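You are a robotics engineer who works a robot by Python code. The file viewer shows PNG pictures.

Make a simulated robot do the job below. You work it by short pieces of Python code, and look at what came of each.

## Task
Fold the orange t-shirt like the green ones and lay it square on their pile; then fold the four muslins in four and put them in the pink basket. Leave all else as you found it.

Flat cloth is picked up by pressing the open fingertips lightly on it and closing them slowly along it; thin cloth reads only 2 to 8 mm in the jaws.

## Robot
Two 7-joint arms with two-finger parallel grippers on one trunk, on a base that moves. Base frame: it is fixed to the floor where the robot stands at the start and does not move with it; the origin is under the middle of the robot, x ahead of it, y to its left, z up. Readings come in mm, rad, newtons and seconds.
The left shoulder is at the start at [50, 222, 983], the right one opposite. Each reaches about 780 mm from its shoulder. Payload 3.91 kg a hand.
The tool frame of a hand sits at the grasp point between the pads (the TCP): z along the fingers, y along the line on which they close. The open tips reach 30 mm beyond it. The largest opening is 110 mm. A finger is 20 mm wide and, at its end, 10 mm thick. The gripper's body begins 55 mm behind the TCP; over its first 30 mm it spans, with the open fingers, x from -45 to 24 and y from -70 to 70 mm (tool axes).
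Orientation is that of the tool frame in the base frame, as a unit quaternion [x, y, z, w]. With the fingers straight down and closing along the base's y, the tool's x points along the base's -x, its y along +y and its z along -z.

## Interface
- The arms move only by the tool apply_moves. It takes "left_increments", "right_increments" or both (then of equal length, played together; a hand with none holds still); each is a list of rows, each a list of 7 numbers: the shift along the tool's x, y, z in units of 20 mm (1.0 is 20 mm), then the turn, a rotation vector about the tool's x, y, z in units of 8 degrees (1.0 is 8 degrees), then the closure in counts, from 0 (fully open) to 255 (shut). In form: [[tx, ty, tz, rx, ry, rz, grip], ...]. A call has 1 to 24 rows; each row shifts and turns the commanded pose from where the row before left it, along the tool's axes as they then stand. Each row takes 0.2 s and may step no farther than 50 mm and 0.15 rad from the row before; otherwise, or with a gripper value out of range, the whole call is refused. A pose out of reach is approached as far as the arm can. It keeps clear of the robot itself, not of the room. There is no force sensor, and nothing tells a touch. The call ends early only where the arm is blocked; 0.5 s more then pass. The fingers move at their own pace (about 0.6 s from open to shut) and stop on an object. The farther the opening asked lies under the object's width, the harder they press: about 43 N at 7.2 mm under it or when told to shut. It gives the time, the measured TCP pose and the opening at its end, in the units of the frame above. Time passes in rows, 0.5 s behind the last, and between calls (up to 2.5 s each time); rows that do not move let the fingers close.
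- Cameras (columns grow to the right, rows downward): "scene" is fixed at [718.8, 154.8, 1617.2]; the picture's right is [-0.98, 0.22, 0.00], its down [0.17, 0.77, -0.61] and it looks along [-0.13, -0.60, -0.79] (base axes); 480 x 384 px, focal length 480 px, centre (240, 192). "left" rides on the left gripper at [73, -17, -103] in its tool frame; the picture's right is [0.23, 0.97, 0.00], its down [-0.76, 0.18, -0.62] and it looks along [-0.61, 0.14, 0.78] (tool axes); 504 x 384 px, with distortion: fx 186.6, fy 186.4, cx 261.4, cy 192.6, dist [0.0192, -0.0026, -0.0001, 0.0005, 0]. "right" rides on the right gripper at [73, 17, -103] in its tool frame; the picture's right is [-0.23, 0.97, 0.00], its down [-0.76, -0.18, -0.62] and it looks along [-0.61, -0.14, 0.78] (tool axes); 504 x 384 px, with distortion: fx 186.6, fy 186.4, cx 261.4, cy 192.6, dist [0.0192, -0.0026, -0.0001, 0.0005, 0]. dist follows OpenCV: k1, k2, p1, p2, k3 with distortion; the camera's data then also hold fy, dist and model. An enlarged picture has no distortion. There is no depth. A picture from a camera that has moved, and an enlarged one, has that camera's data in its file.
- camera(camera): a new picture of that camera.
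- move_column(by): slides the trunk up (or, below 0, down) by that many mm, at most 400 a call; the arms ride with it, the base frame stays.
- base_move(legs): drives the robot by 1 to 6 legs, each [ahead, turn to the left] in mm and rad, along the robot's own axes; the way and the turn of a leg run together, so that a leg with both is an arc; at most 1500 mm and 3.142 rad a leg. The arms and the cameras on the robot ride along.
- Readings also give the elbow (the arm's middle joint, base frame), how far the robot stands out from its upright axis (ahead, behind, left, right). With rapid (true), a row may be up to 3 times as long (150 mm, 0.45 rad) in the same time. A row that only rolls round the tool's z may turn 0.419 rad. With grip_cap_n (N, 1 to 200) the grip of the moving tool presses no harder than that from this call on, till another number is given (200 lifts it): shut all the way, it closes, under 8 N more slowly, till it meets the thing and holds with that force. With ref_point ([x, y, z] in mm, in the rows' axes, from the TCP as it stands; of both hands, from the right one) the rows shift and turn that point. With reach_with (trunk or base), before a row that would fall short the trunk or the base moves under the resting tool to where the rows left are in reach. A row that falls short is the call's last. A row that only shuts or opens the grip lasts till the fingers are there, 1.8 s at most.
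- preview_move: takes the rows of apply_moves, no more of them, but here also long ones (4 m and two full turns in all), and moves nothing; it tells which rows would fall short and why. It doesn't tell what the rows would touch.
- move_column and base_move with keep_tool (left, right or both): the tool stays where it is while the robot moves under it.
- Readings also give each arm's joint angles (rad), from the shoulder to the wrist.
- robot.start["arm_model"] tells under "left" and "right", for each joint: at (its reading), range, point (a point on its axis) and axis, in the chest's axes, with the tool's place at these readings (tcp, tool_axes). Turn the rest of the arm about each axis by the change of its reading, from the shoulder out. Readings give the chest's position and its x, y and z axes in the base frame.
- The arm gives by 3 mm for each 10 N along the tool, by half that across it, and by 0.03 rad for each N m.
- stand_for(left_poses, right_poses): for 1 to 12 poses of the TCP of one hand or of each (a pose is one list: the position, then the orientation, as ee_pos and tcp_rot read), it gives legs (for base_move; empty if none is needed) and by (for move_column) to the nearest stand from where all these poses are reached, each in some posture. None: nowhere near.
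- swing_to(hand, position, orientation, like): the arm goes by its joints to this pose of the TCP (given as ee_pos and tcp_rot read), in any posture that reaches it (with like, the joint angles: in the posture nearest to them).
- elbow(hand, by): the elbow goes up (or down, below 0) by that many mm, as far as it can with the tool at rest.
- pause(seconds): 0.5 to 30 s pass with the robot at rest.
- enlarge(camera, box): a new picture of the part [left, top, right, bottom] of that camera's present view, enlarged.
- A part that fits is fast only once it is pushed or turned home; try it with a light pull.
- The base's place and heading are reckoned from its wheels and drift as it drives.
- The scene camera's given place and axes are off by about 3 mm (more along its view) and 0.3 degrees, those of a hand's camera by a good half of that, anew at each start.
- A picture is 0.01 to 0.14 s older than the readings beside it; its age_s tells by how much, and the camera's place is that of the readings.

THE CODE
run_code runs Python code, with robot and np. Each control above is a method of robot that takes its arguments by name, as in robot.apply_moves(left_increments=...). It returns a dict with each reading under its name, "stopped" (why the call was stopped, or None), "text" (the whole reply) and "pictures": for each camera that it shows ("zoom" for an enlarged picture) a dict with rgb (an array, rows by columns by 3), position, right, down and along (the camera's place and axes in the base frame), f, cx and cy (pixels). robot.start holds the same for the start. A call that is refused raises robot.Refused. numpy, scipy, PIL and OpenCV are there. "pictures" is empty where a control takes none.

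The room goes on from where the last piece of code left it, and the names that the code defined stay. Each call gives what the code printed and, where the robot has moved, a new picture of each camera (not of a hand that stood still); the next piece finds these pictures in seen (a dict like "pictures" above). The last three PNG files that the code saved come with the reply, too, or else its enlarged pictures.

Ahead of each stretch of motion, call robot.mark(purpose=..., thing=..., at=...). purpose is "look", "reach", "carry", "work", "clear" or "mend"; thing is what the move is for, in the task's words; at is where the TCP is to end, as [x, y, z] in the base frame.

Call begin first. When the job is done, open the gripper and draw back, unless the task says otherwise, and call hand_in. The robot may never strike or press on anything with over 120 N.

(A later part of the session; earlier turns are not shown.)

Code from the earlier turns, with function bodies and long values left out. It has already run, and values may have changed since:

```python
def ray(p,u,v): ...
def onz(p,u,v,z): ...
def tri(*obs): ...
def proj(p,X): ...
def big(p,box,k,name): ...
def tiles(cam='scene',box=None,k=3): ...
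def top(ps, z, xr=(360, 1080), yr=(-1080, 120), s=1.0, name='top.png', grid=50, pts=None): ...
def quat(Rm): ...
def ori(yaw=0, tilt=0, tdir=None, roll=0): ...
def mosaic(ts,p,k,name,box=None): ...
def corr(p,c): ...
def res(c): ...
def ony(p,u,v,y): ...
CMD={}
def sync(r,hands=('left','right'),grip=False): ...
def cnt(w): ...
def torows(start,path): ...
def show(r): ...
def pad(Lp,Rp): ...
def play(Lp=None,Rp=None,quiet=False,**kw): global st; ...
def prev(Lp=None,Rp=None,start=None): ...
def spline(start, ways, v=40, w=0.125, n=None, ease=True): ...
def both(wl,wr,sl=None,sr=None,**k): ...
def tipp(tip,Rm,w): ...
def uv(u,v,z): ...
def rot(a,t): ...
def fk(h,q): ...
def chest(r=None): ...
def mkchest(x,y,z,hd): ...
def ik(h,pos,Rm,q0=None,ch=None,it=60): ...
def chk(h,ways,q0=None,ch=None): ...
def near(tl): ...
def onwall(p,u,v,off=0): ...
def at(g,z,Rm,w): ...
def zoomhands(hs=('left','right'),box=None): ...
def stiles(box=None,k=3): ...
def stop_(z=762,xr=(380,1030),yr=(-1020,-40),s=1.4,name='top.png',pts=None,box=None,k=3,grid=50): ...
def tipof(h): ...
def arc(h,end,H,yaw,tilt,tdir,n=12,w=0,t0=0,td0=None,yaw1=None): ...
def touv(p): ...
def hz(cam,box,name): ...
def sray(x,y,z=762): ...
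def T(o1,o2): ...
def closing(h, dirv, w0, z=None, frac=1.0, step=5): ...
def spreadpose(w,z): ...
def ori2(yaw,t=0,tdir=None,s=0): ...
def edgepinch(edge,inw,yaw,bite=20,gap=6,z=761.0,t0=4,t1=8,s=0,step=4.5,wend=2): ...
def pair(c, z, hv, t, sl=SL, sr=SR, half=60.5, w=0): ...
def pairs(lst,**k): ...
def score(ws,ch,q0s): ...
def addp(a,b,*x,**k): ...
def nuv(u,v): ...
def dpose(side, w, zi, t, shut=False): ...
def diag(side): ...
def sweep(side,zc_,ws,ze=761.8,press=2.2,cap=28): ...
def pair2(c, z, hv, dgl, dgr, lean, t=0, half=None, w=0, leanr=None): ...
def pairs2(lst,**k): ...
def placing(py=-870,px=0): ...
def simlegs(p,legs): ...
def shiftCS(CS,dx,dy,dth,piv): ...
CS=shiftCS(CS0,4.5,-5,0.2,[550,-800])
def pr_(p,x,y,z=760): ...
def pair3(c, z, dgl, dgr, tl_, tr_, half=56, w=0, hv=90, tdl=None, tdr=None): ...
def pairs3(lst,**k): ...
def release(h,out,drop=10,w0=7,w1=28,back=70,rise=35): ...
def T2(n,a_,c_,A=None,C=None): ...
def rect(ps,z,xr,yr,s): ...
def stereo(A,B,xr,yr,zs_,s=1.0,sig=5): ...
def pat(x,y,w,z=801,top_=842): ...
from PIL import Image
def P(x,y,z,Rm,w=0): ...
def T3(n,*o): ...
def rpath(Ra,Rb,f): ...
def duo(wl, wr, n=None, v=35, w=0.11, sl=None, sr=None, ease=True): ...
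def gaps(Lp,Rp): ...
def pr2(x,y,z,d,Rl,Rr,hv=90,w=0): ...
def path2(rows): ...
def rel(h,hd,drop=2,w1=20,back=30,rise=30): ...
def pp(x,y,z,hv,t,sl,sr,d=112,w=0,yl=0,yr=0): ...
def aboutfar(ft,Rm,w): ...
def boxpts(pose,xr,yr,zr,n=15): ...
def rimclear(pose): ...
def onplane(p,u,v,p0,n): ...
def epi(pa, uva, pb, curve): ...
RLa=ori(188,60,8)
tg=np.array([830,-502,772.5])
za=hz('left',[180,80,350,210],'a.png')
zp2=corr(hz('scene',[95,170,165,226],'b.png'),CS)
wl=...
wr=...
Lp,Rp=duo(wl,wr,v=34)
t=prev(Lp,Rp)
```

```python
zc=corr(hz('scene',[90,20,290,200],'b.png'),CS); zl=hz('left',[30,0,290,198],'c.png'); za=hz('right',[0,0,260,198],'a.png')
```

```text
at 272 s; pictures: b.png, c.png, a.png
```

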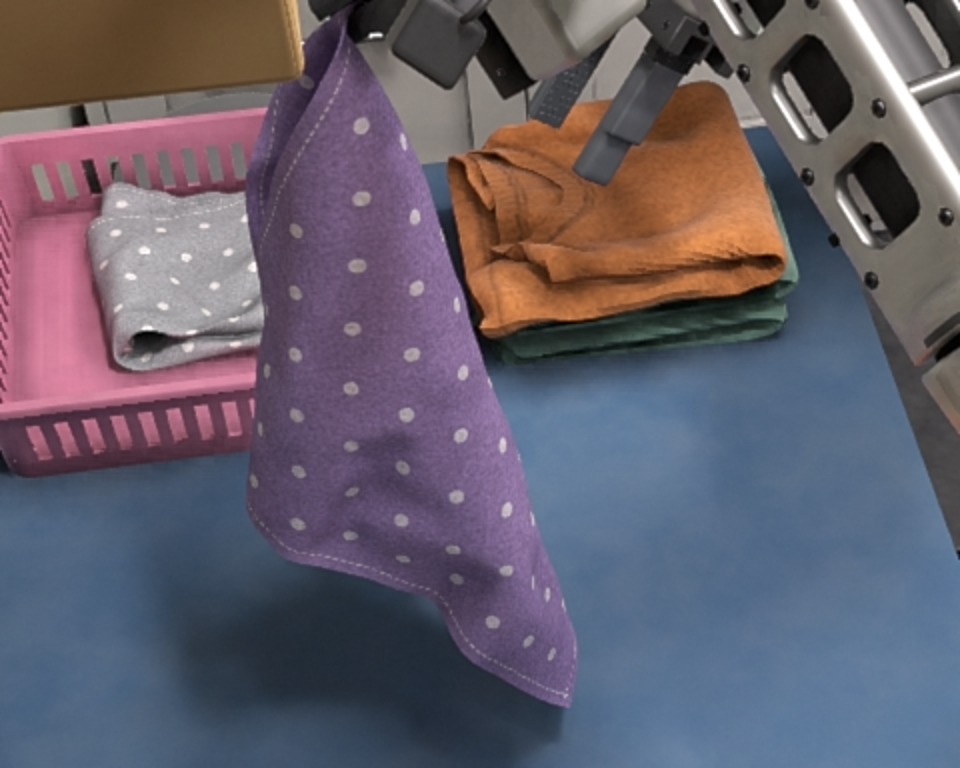

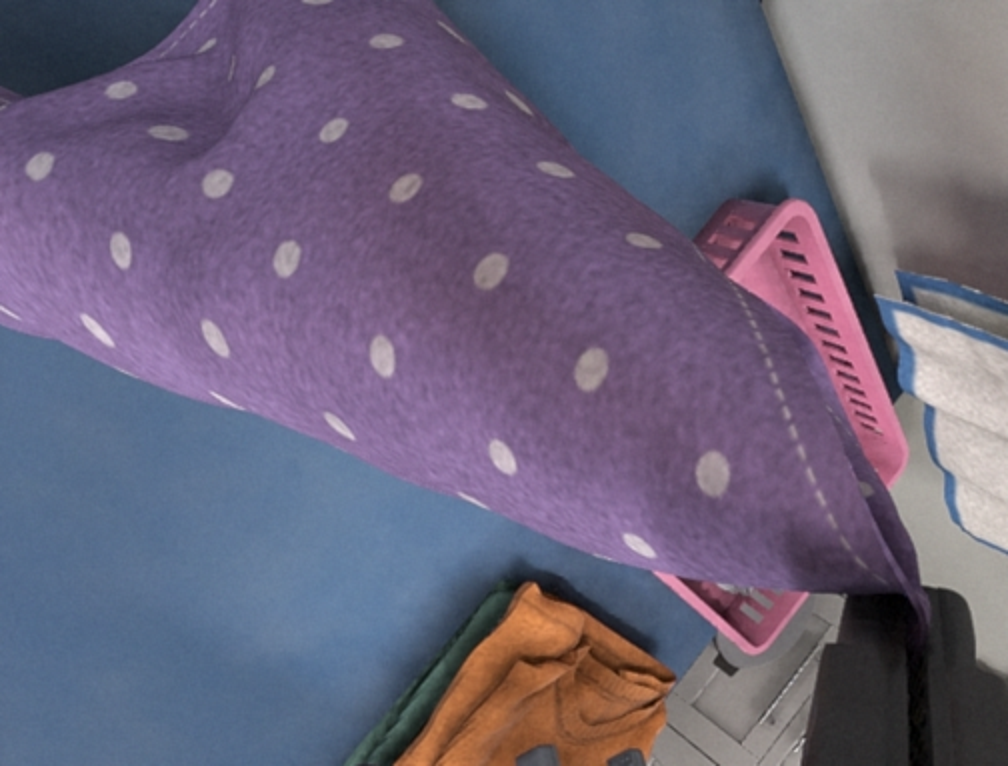

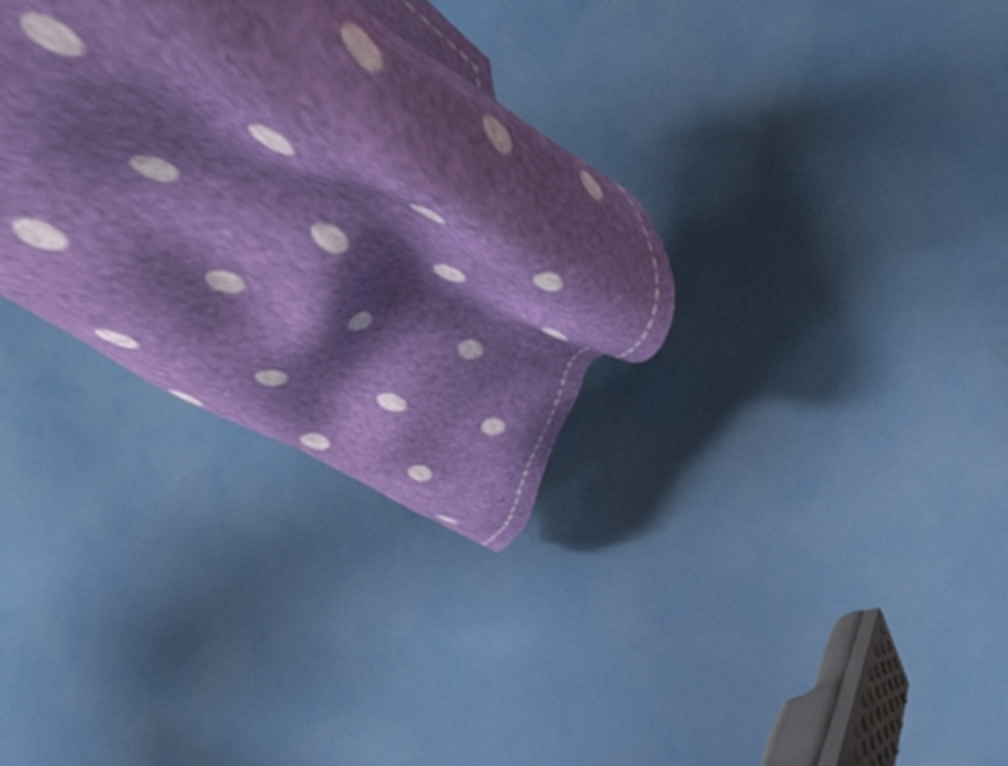

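```python
st=robot.pause(seconds=4)
def views(k=2,hs=('scene','left','right')):
    out={}
    for h in hs:
        p=robot.camera(camera=h)['pictures'][h]
        out[h]=corr(p,CS) if h=='scene' else p
        Image.fromarray(p['rgb']).resize((p['rgb'].shape[1]*k,p['rgb'].shape[0]*k),Image.LANCZOS).save(h+'.png')
    return out
V=views()
```

```text
at 278 s; pictures: scene, scene.png, left.png, right.png
```

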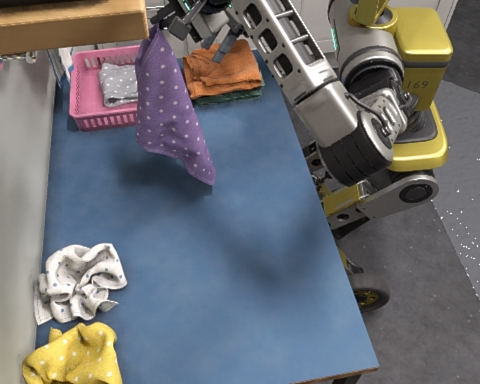

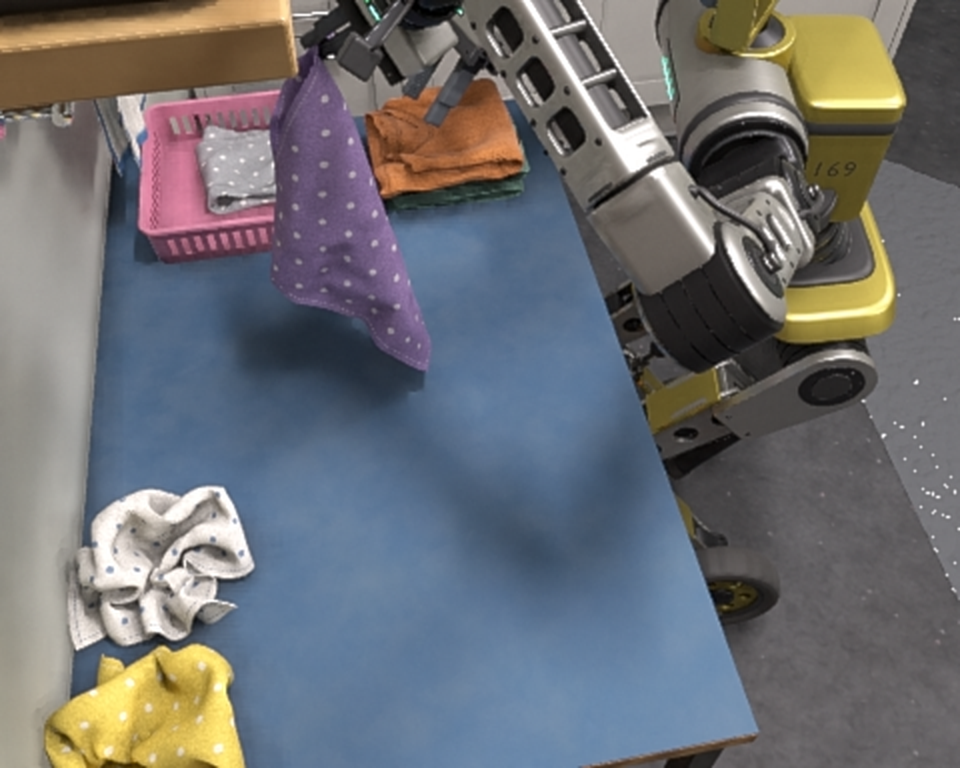

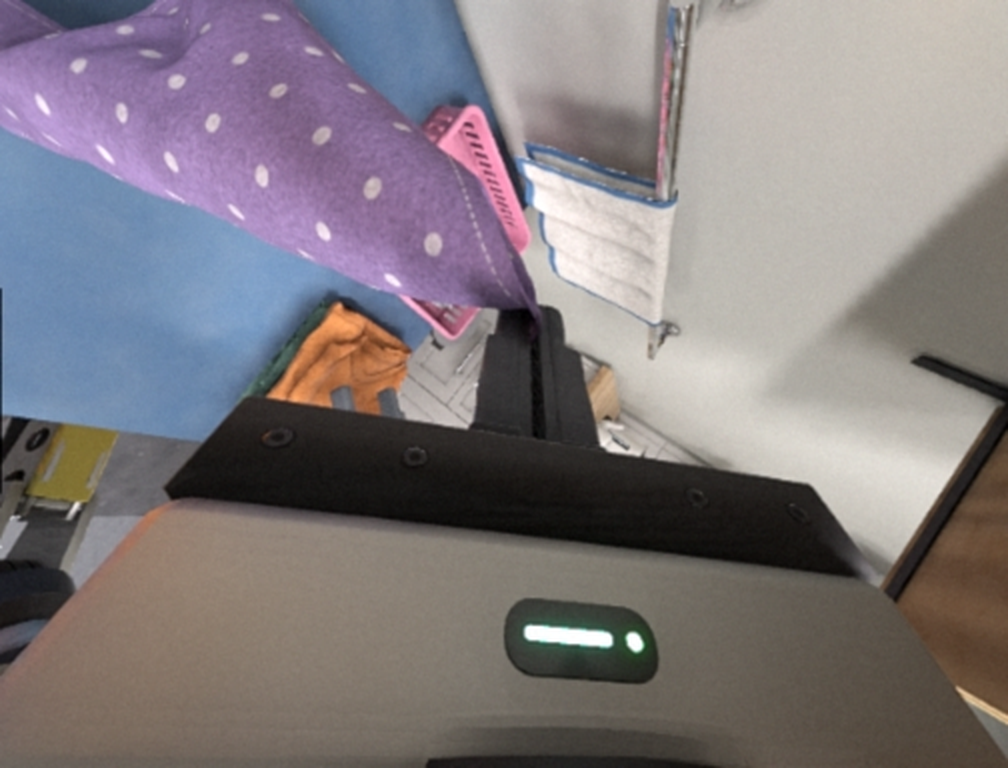

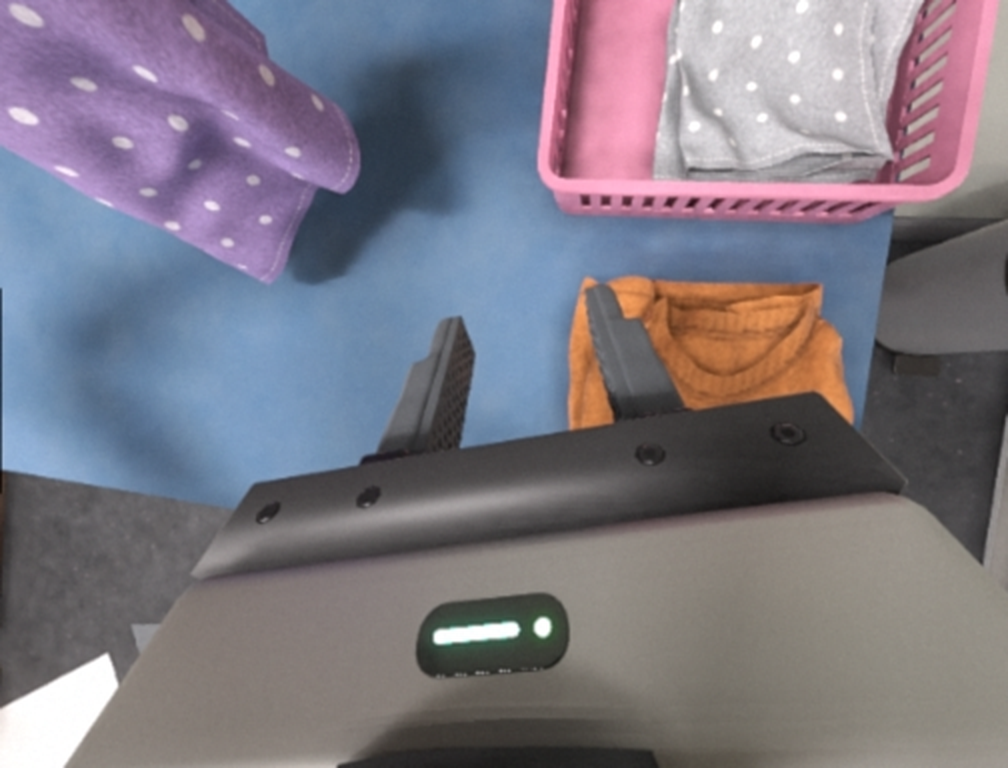

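```python
Cc=T3('C',(V['scene'],(427,371)),(V['right'],(270,283)));print(tipof('left'),np.linalg.norm(Cc-tipof('left')))
ways=[P(702,-578,1150,ori(180,47,-35)),P(702,-578,1148,ori(130,44,-25)),P(702,-578,1128,ori(85,42,-18))]
chk('left',ways,st['left_joint angles'])
Lp=spline(CMD['left'],ways,v=30,w=0.14)
t=prev(Lp);print(len(Lp),t)
if 'short' not in t:
    robot.mark(purpose='work',thing='purple muslin',at=[float(v) for v in Lp[-1][0]])
    play(Lp)
```

```text
C [ 633.1 -502.1  783.8] [2.9, 2.9]
[ 702. -578. 1148.] 378.34762245250096
  l [ 684. -565. 1170.] e0 a0 [2.41, 0.92, -1.52, 1.73, -1.33, 1.46, 1.14] [ 484. -269. 1131.]
  l [ 683. -569. 1170.] e0 a0 [2.41, 0.84, -1.5, 1.71, -1.4, 1.58, 0.28] [ 491. -286. 1143.]
  l [ 683. -572. 1150.] e0 a0 [2.41, 0.82, -1.54, 1.75, -1.44, 1.61, -0.47] [ 493. -292. 1147.]
20 every row is in reach
left [ 682.8 -571.4 1148.7] err [-0.1  0.4 -1.6] ang 0.5 w 1.9 q [2.46, 0.83, -1.61, 1.77, -1.41, 1.57, -0.48] elb [486.0, -288.0, 1152.0]
right [ 572.1 -764.2  959.6] err [-0.1  0.9 -0. ] ang 0.2 w 48.0 q [2.21, 0.55, -1.7, 2.23, -1.64, 1.17, 1.3] elb [390.0, -1075.0, 1141.0]
t 282.6 chest [210.9, -665.8, 984.8] stopped None
at 283 s; pictures: scene, left
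```

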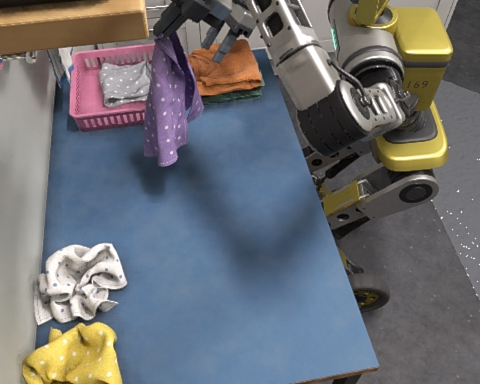

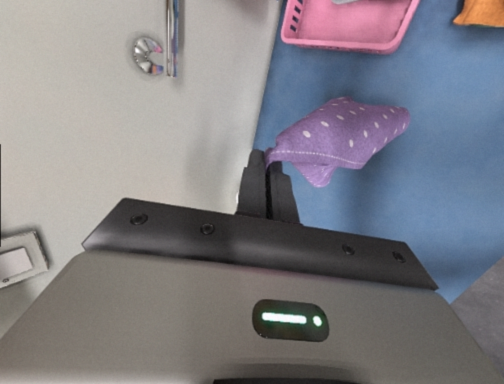

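```python
V=views()
```

```text
at 285 s; pictures: scene.png, left.png, right.png
```

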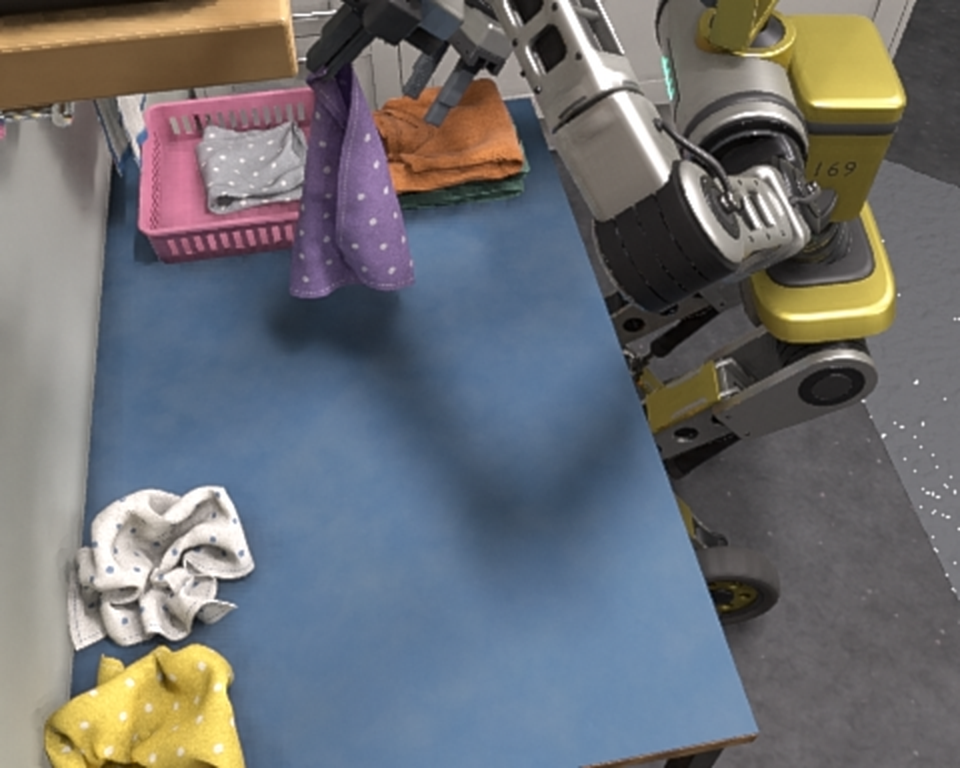

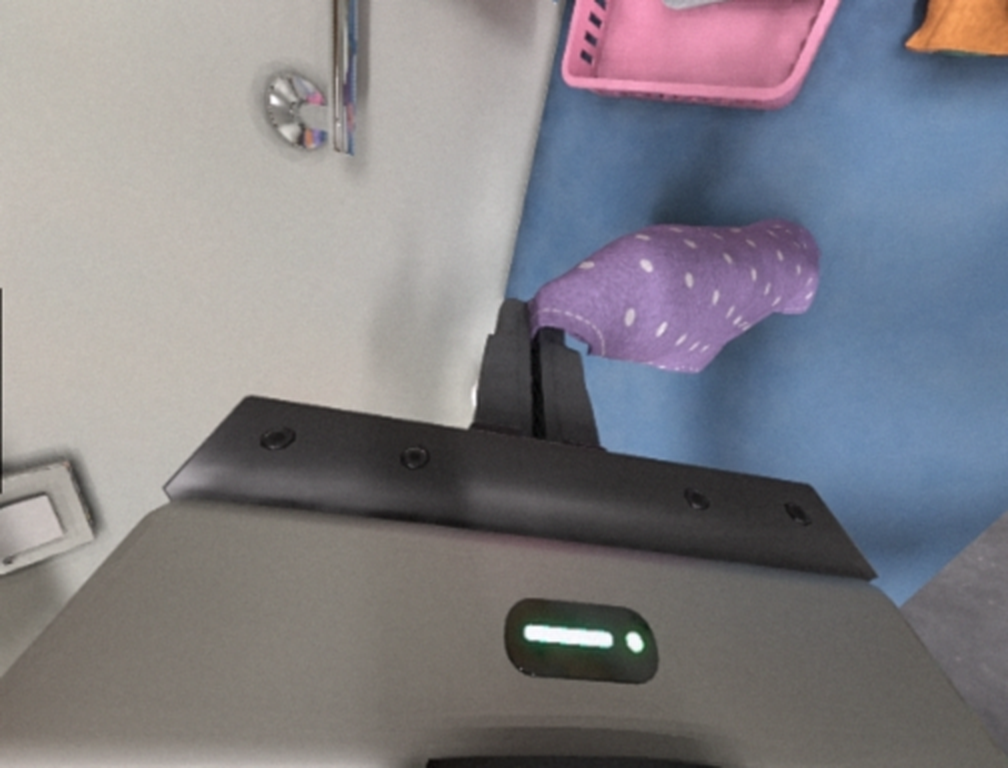

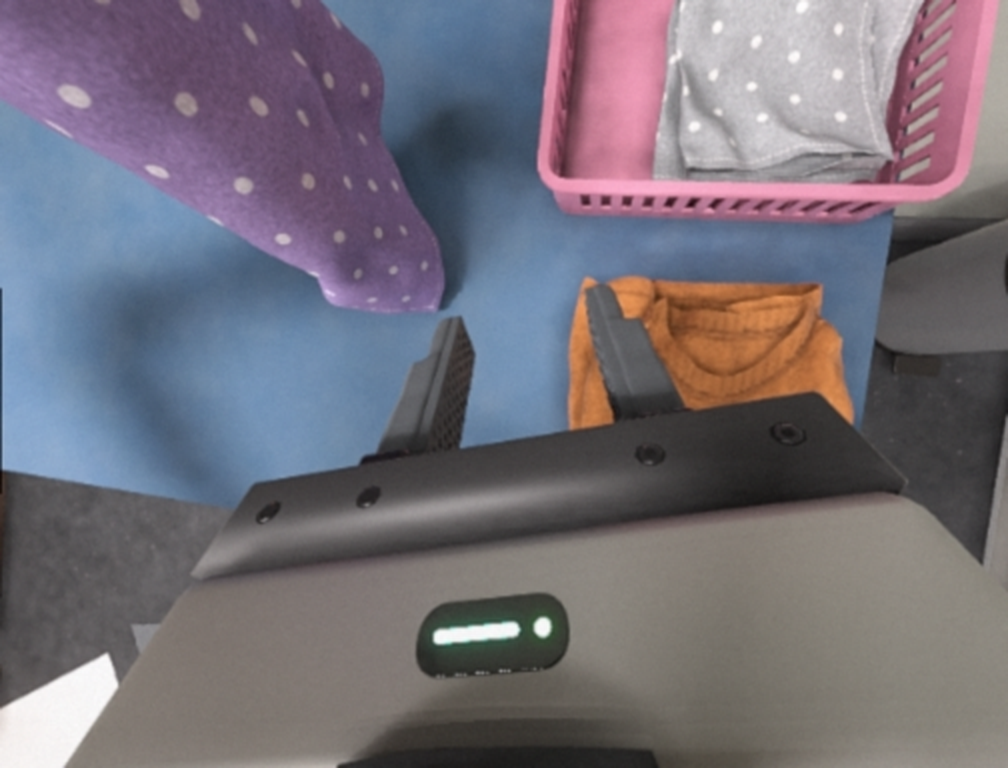

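```python
st=robot.pause(seconds=4)
zc=corr(hz('scene',[110,25,270,165],'b.png'),CS); zl=hz('left',[240,75,440,227],'c.png'); za=hz('right',[0,0,260,198],'a.png')
```

```text
at 292 s; pictures: scene, b.png, c.png, a.png
```

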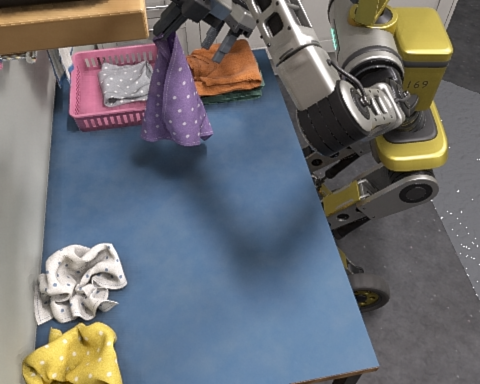

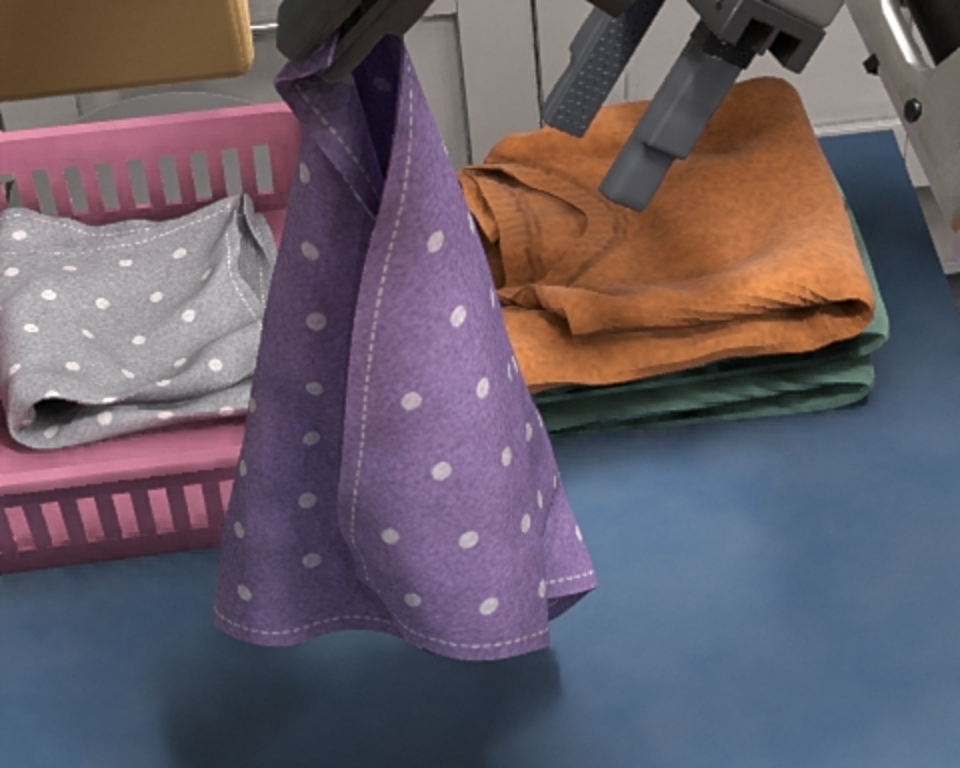

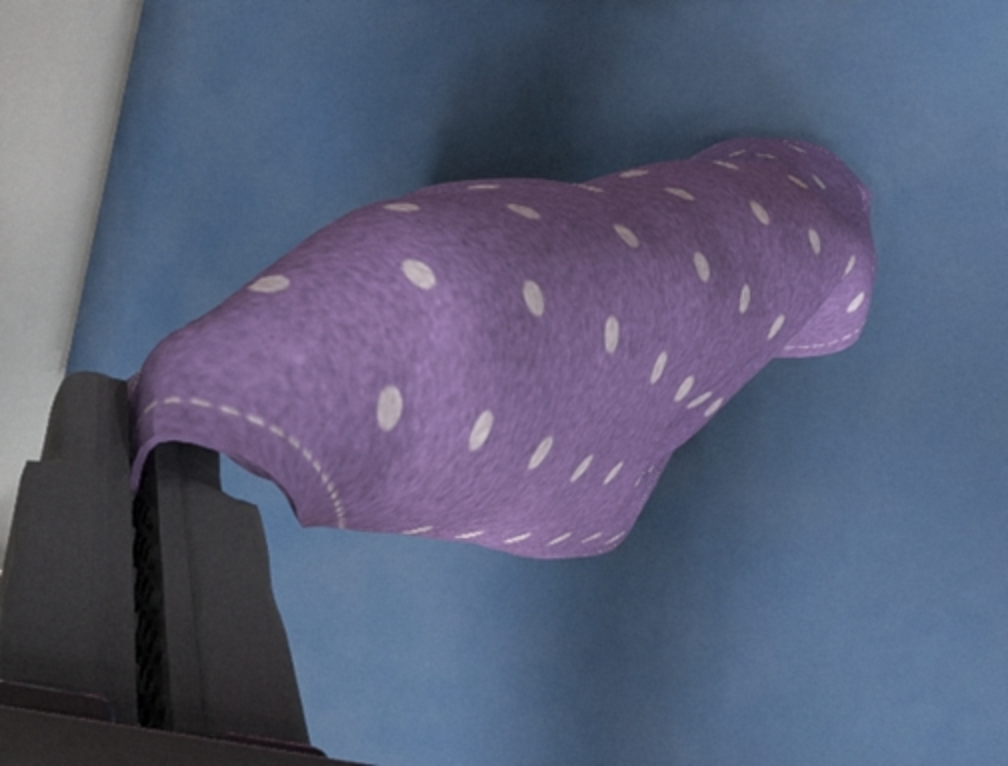

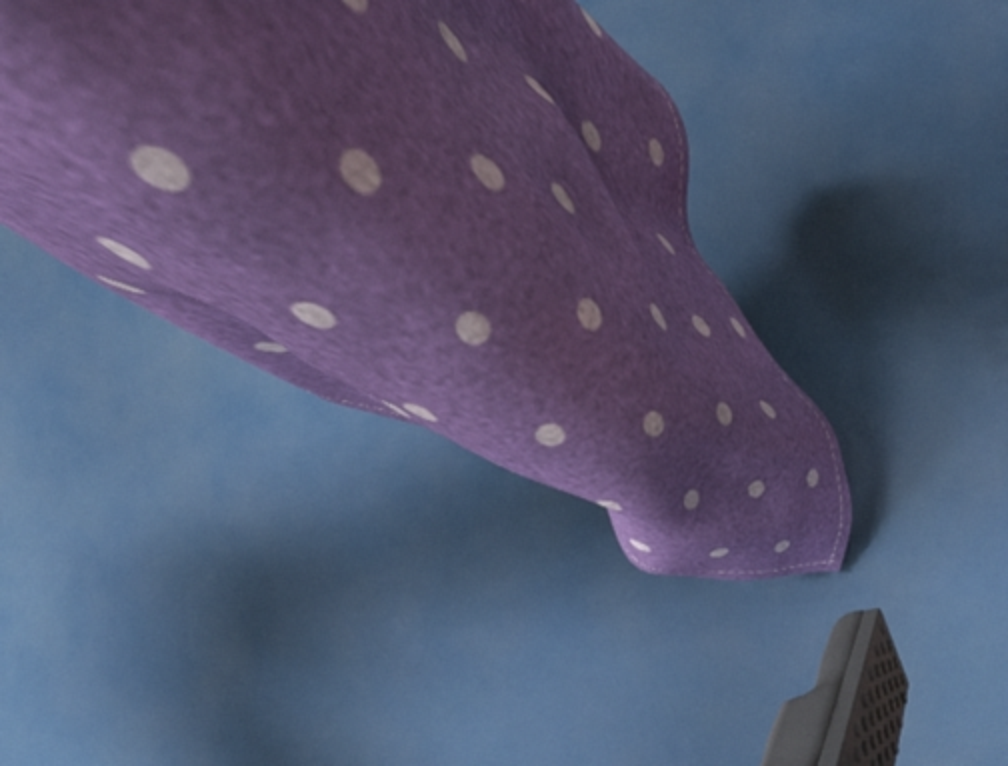

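```python
Ld=[(856,302),(851,265),(819,182),(797,181),(815,240),(777,326),(745,297),(760,212),(702,266),(680,193),(626,236),(612,334),(533,297),(659,367)]
Rd=[(640,546),(718,552),(783,546),(610,505),(691,499),(756,489),(813,478),(550,434),(653,424),(724,413),(768,409),(473,327),(589,313),(658,316),(701,325),(738,327),(313,315),(420,412),(360,171),(487,171),(563,197),(160,168)]
for a_ in Ld:
    c_=[]
    for b_ in Rd:
        X,e=tri((zl,a_[0]/2,a_[1]/2),(za,b_[0]/2,b_[1]/2))
        if e[0]<2.5 and 755<X[2]<1120: c_.append((b_,np.round(X).tolist(),e[0]))
    print(a_,c_)
print(onz(za,840/2,570/2,762))
T3('hemflute',(zc,(598,585)),(za,(650,572)))
for q in ((578,535),(543,588),(489,606),(526,523)):
    print(q,[(b_,np.round(tri((zc,q[0]/2,q[1]/2),(za,b_[0]/2,b_[1]/2))[0]).tolist()) for b_ in Rd+[(270,347),(395,408)] if tri((zc,q[0]/2,q[1]/2),(za,b_[0]/2,b_[1]/2))[1][0]<2])
```

```text
(856, 302) [((640, 546), [618.0, -623.0, 860.0], 1.0)]
(851, 265) [((718, 552), [624.0, -633.0, 830.0], 1.5), ((610, 505), [624.0, -632.0, 887.0], 0.8), ((420, 412), [625.0, -630.0, 947.0], 1.1)]
(819, 182) [((756, 489), [644.0, -654.0, 844.0], 1.3), ((653, 424), [642.0, -651.0, 898.0], 1.0), ((473, 327), [640.0, -646.0, 951.0], 1.9), ((160, 168), [637.0, -642.0, 999.0], 2.1)]
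(797, 181) [((813, 478), [656.0, -658.0, 809.0], 2.3), ((653, 424), [646.0, -649.0, 895.0], 1.3), ((473, 327), [643.0, -645.0, 949.0], 0.0), ((160, 168), [639.0, -641.0, 998.0], 0.5)]
(815, 240) [((691, 499), [636.0, -637.0, 855.0], 1.4), ((550, 434), [634.0, -635.0, 915.0], 0.7), ((313, 315), [633.0, -633.0, 970.0], 0.8)]
(777, 326) [((420, 412), [633.0, -612.0, 930.0], 0.2)]
(745, 297) [((550, 434), [644.0, -616.0, 894.0], 2.3), ((313, 315), [640.0, -618.0, 958.0], 0.4)]
(760, 212) [((813, 478), [664.0, -647.0, 784.0], 1.6), ((653, 424), [652.0, -640.0, 882.0], 2.0), ((473, 327), [647.0, -637.0, 942.0], 0.5), ((160, 168), [643.0, -635.0, 993.0], 0.1)]
(702, 266) [((473, 327), [656.0, -622.0, 926.0], 1.0), ((160, 168), [649.0, -622.0, 986.0], 0.3)]
(680, 193) [((658, 316), [677.0, -642.0, 886.0], 1.5), ((360, 171), [663.0, -636.0, 966.0], 0.5)]
(626, 236) [((658, 316), [690.0, -626.0, 864.0], 0.4), ((360, 171), [672.0, -624.0, 956.0], 1.5)]
(612, 334) [((724, 413), [700.0, -589.0, 759.0], 2.1), ((160, 168), [661.0, -601.0, 973.0], 2.3)]
(533, 297) [((701, 325), [728.0, -595.0, 790.0], 1.5), ((738, 327), [738.0, -595.0, 763.0], 2.1)]
(659, 367) [((313, 315), [652.0, -594.0, 941.0], 2.1)]
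[ 631.4 -653.6  762. ]
hemflute [ 615.4 -612.4  838.9] [2.9, 2.9]
(578, 535) [((718, 552), [621.0, -640.0, 842.0])]
(543, 588) [((691, 499), [641.0, -622.0, 833.0]), ((420, 412), [647.0, -567.0, 889.0]), ((395, 408), [647.0, -563.0, 893.0])]
(489, 606) [((813, 478), [661.0, -653.0, 796.0]), ((653, 424), [665.0, -610.0, 840.0]), ((313, 315), [669.0, -547.0, 904.0])]
(526, 523) [((756, 489), [642.0, -652.0, 842.0]), ((550, 434), [645.0, -608.0, 884.0]), ((270, 347), [650.0, -564.0, 927.0])]
at 292 s; pictures: none, as the robot has not moved
```

```python
Rg=ori(-176,62,4);tg=np.array([642,-641,808.])
pre=tipp(tg-48*Rg[:,2],Rg,54)
ways=[P(585,-700,880,ori(-170,50,10),52),pre]
chk('right',ways+[tipp(tg,Rg,54)],st['right_joint angles'])
Rp=spline(CMD['right'],ways,v=36)
t=prev(None,Rp+[tipp(tg,Rg,54)]);print(len(Rp),t)
if 'short' not in t:
    robot.mark(purpose='reach',thing='purple muslin',at=[float(v) for v in tg-30*Rg[:,2]])
    play(None,Rp)
    zc=corr(hz('scene',[140,85,250,173],'b.png'),CS); za=hz('right',[130,20,380,210],'a.png'); zl=hz('left',[330,80,470,187],'c.png')
```

```text
r [ 562. -704.  899.] e0 a0 [2.11, 0.22, -1.8, 2.33, -2.14, 1.31, 1.91] [ 450. -993. 1133.]
  r [ 573. -646.  845.] e0 a0 [1.95, -0.16, -1.94, 2.17, -2.44, 1.59, 2.23] [ 493. -888. 1085.]
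  r [ 616. -643.  822.] e0 a0 [1.84, -0.13, -2.0, 2.02, -2.55, 1.5, 2.14] [ 501. -899. 1056.]
6 every row is in reach
left [ 682.8 -571.3 1149. ] err [-0.1  0.5 -1.3] ang 0.4 w 1.9 q [2.46, 0.83, -1.61, 1.76, -1.41, 1.57, -0.48] elb [486.0, -289.0, 1151.0]
right [ 573.4 -644.1  844. ] err [ 0.1  1.7 -0.6] ang 0.4 w 53.0 q [1.99, -0.19, -1.96, 2.16, -2.42, 1.57, 2.27] elb [488.0, -879.0, 1095.0]
t 294.6 chest [210.9, -665.9, 984.3] stopped None
at 295 s; pictures: scene, right, b.png, a.png, c.png
```

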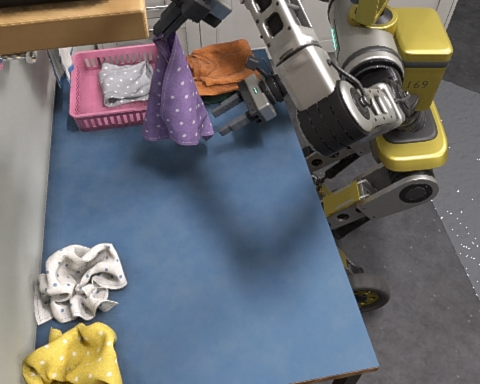

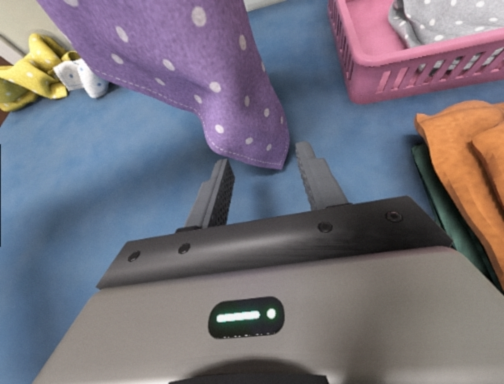

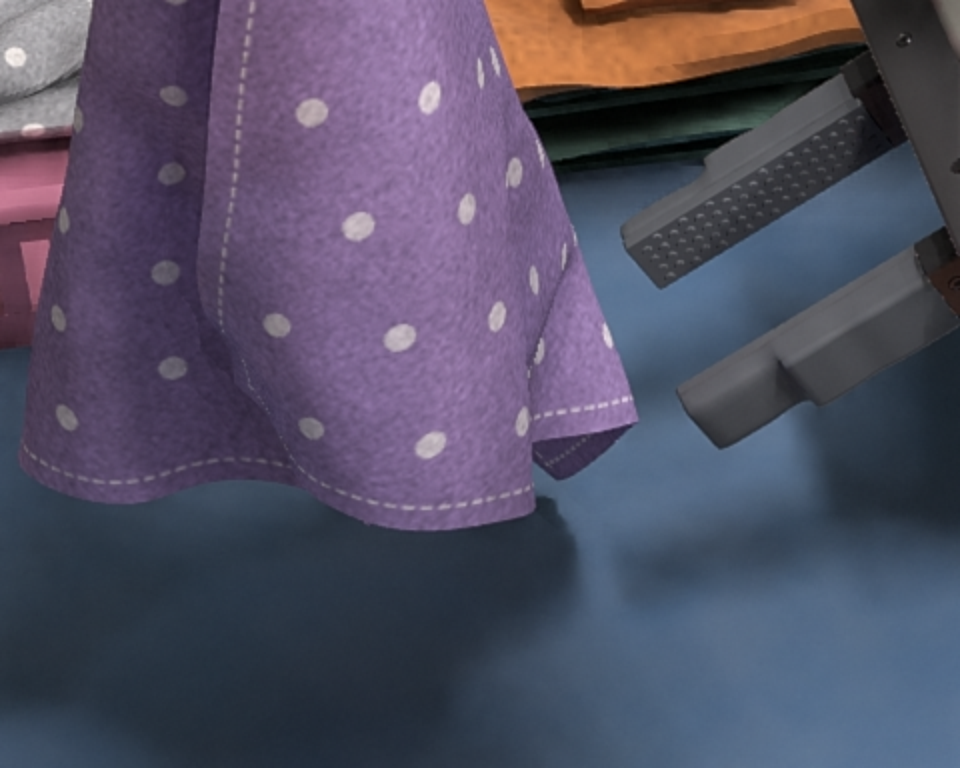

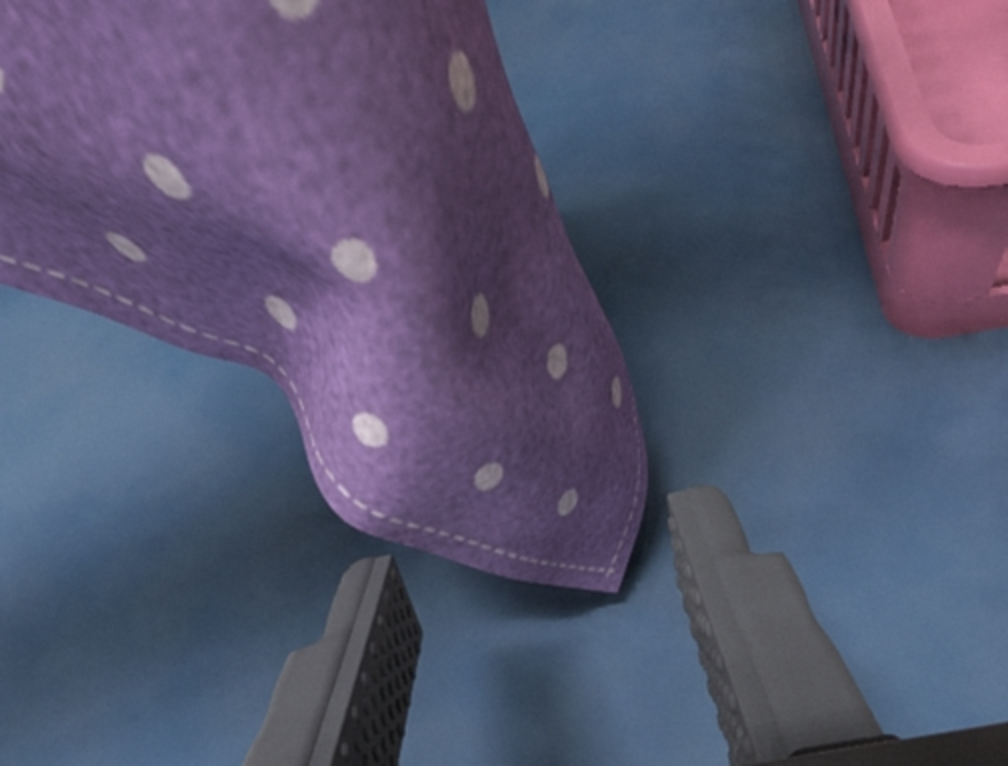

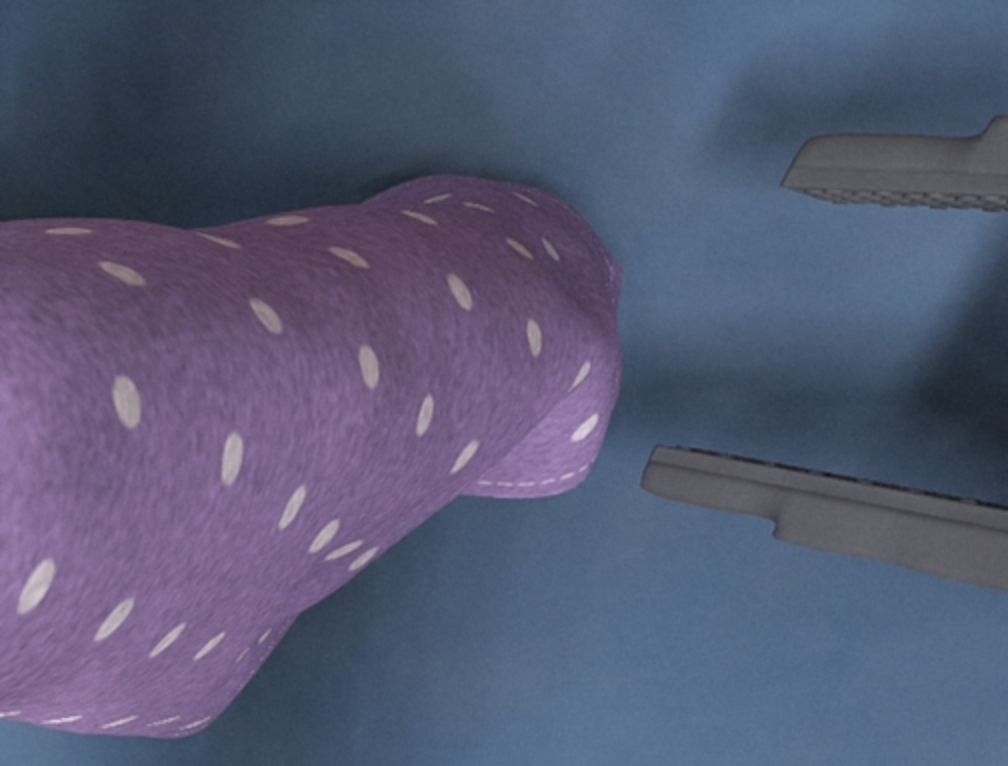

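```python
T3('C',(za,(618,593)),(zc,(562,480)));T3('d',(za,(370,429)),(zc,(606,336)),(zl,(585,427)));T3('d2',(za,(488,476)),(zl,(549,249)));T3('d3',(za,(353,260)),(zl,(581,376)))
for q in ((520,583),(430,553),(350,527),(315,470)): print(q,epi(za,q,zc,[(562,480),(600,455),(638,422),(590,428),(535,442)]))
zz=corr(hz('scene',[152,115,192,147],'b.png'),CS)
```

```text
C [ 629.9 -656.8  768. ] [1.6, 1.6]
d [ 617.9 -618.3  857.7] [1.2, 3.4, 3.0]
d2 [ 635.7 -641.9  822.9] [10.6, 10.6]
d3 [ 621.1 -627.   885.6] [1.2, 1.2]
(520, 583) (array([ 611.3, -636.1,  808.5]), 0.5, array([638., 422.]))
(430, 553) (array([ 612.9, -619.9,  824.4]), 1.3, array([638., 422.]))
(350, 527) (array([ 614. , -607.1,  837. ]), 1.9, array([638., 422.]))
(315, 470) (array([ 627.7, -597.9,  837.9]), 0.0, array([598.1, 456.2]))
at 295 s; pictures: b.png
```

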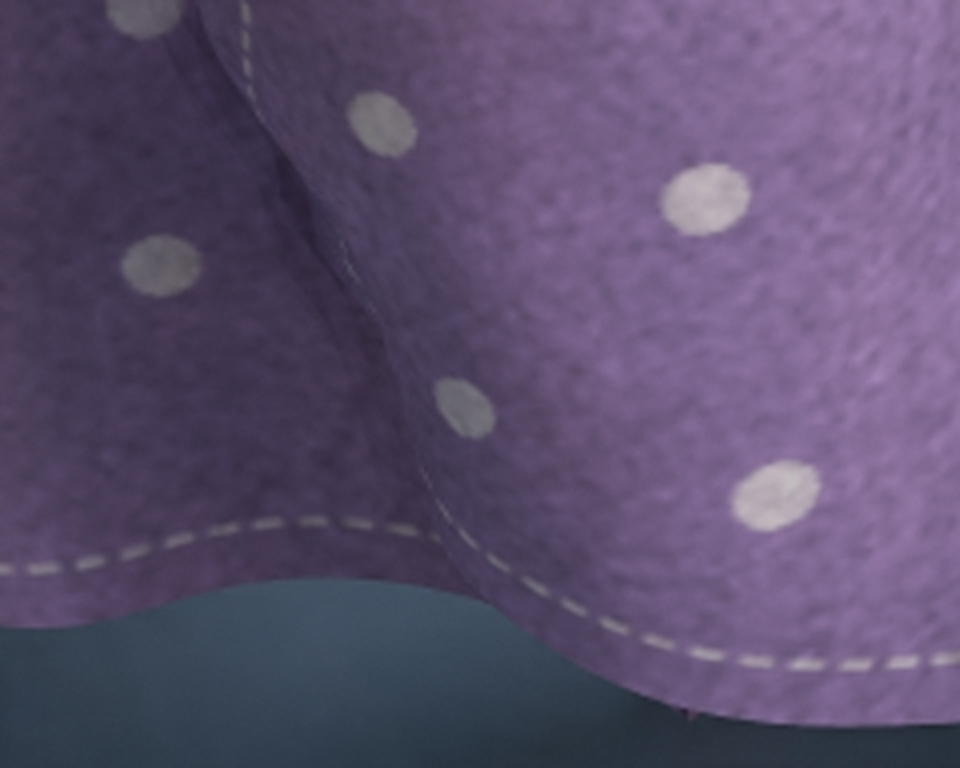

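```python
tg=np.array([636,-641,803.])
Rp=[tipp(tg-d*Rg[:,2]+[0,0,dz],Rg,w) for d,dz,w in ((36,-3,54),(20,-4,54),(7,-2,54),(0,0,50),(0,1,30),(0,2,12),(0,2,0),(0,2,0))]
robot.mark(purpose='reach',thing='purple muslin',at=[float(v) for v in Rp[-1][0]])
play(None,Rp)
za=hz('right',[160,50,360,202],'a.png');zc=corr(hz('scene',[140,85,250,173],'b.png'),CS)
```

```text
left [ 682.9 -571.2 1148.8] err [-0.   0.6 -1.5] ang 0.5 w 1.9 q [2.46, 0.83, -1.61, 1.76, -1.41, 1.57, -0.48] elb [486.0, -289.0, 1151.0]
right [ 610.2 -642.2  818.4] err [ 0.6  0.6 -0.7] ang 0.4 w 2.5 q [1.93, -0.19, -2.05, 2.04, -2.51, 1.47, 2.24] elb [495.0, -881.0, 1076.0]
t 301.8 chest [210.9, -665.8, 984.3] stopped None
at 302 s; pictures: scene, right, a.png, b.png
```

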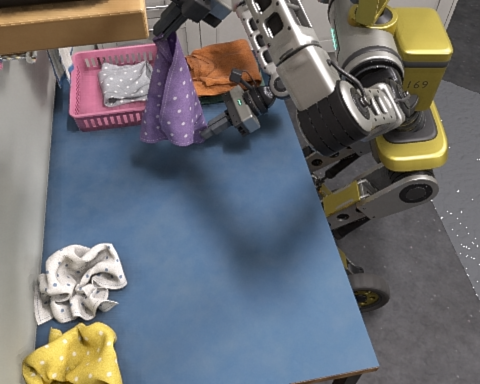

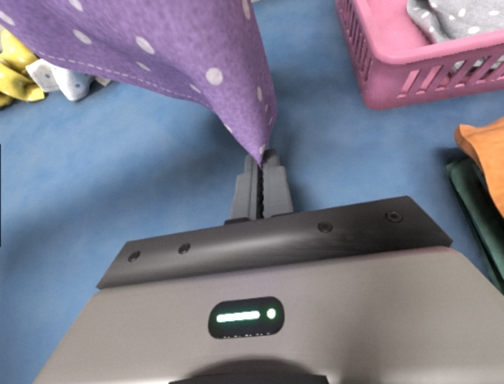

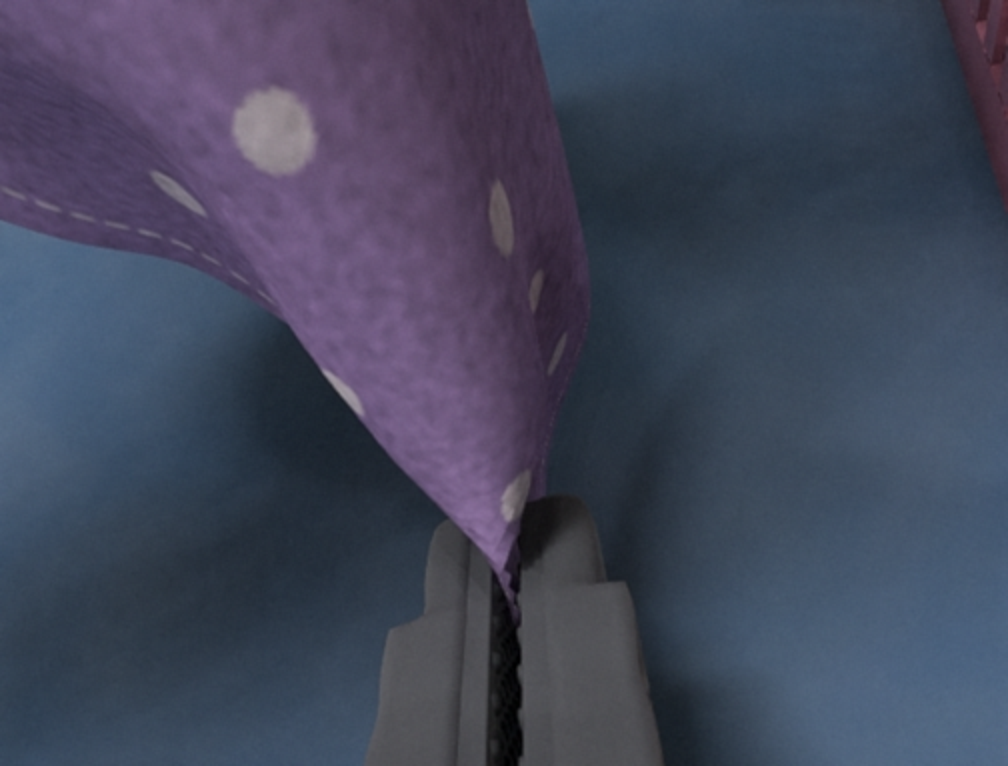

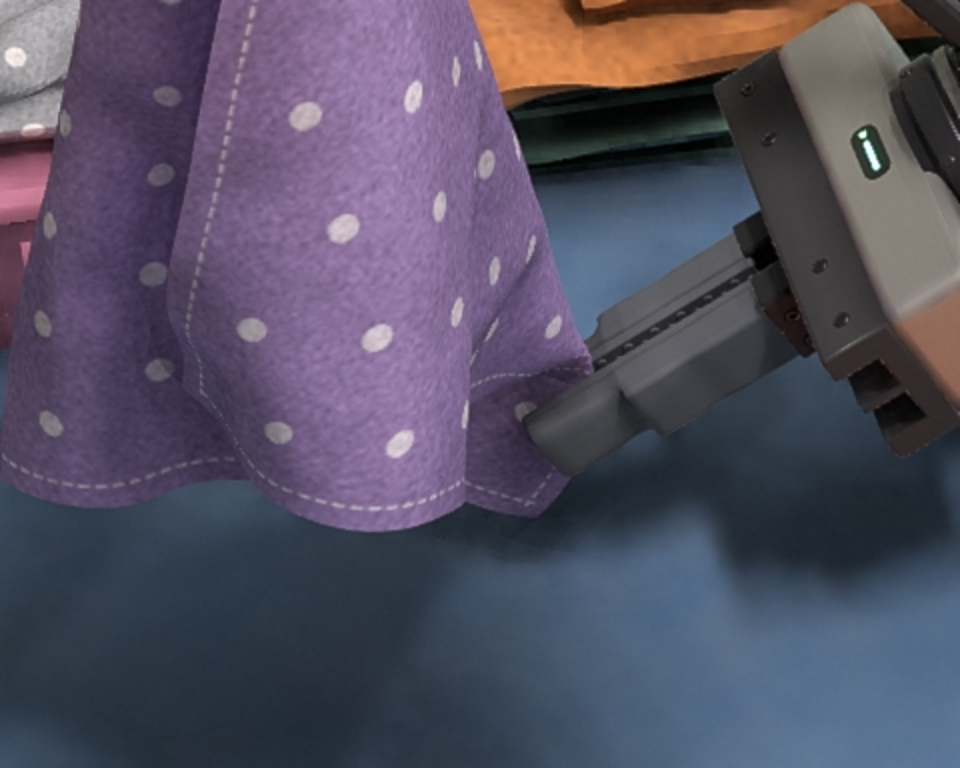

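```python
def level(c1,hv,d1,RL1,RR1,sag=8,v=28):
    tl0,tr0=tipof('left'),tipof('right');c0=(tl0+tr0)/2;v0=tl0-tr0;d0=np.linalg.norm(v0);v0=v0/d0
    v1=np.array([np.cos(np.radians(hv)),np.sin(np.radians(hv)),0]);om=np.arccos(v0@v1);c1=np.array(c1,float);wl=[];wr=[]
    for f in (0.25,0.5,0.75,1.0):
        u=(v0*np.sin((1-f)*om)+v1*np.sin(f*om))/np.sin(om);d=d0+(d1-d0)*f-sag*np.sin(f*np.pi);c=c0+(c1-c0)*f
        wl.append(tipp(c+u*d/2,rpath(CMD['left'][1],RL1,f),0));wr.append(tipp(c-u*d/2,rpath(CMD['right'][1],RR1,f),0))
    return duo(wl,wr,v=v)
Lp,Rp=level([660,-570,1025],105,332,ori(105,30,-35),ori(-78,30,12),v=32);print(gaps(Lp,Rp))
t=prev(Lp,Rp);print(len(Rp),t)
if 'short' not in t:
    robot.mark(purpose='work',thing='purple muslin',at=[float(v) for v in Rp[-1][0]])
    play(Lp,Rp)
```

```text
[334, 332, 330, 329, 329, 328, 327, 326, 326, 326, 327, 328, 327, 326, 328, 330, 332]
17 every row is in reach
left [ 604.9 -401.2 1049.1] err [ 0.2 -0.1 -1.9] ang 0.6 w 1.9 q [2.48, 1.49, -1.6, 2.05, -1.18, 1.78, -0.4] elb [398.0, -178.0, 1018.0]
right [ 688.3 -732.6 1051.2] err [0.  0.9 0.2] ang 0.1 w 2.4 q [2.4, 0.17, -1.9, 1.42, -1.09, 1.18, -0.82] elb [405.0, -969.0, 1198.0]
t 305.7 chest [210.9, -666.0, 983.8] stopped None
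at 306 s; pictures: scene, right, left
```

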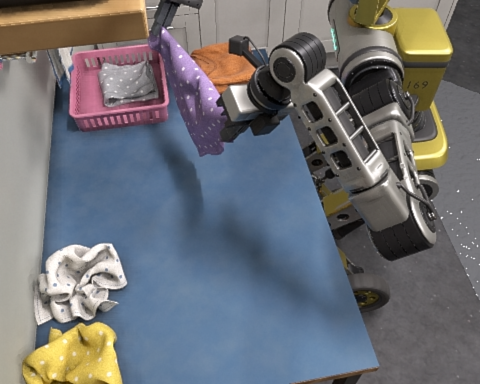

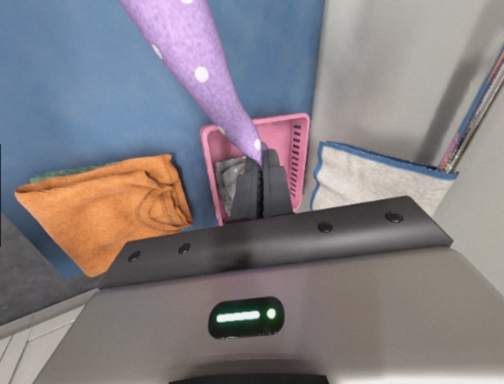

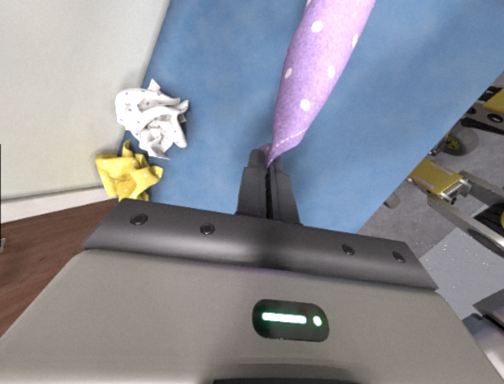

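```python
V=views()
```

```text
at 306 s; pictures: scene.png, left.png, right.png
```

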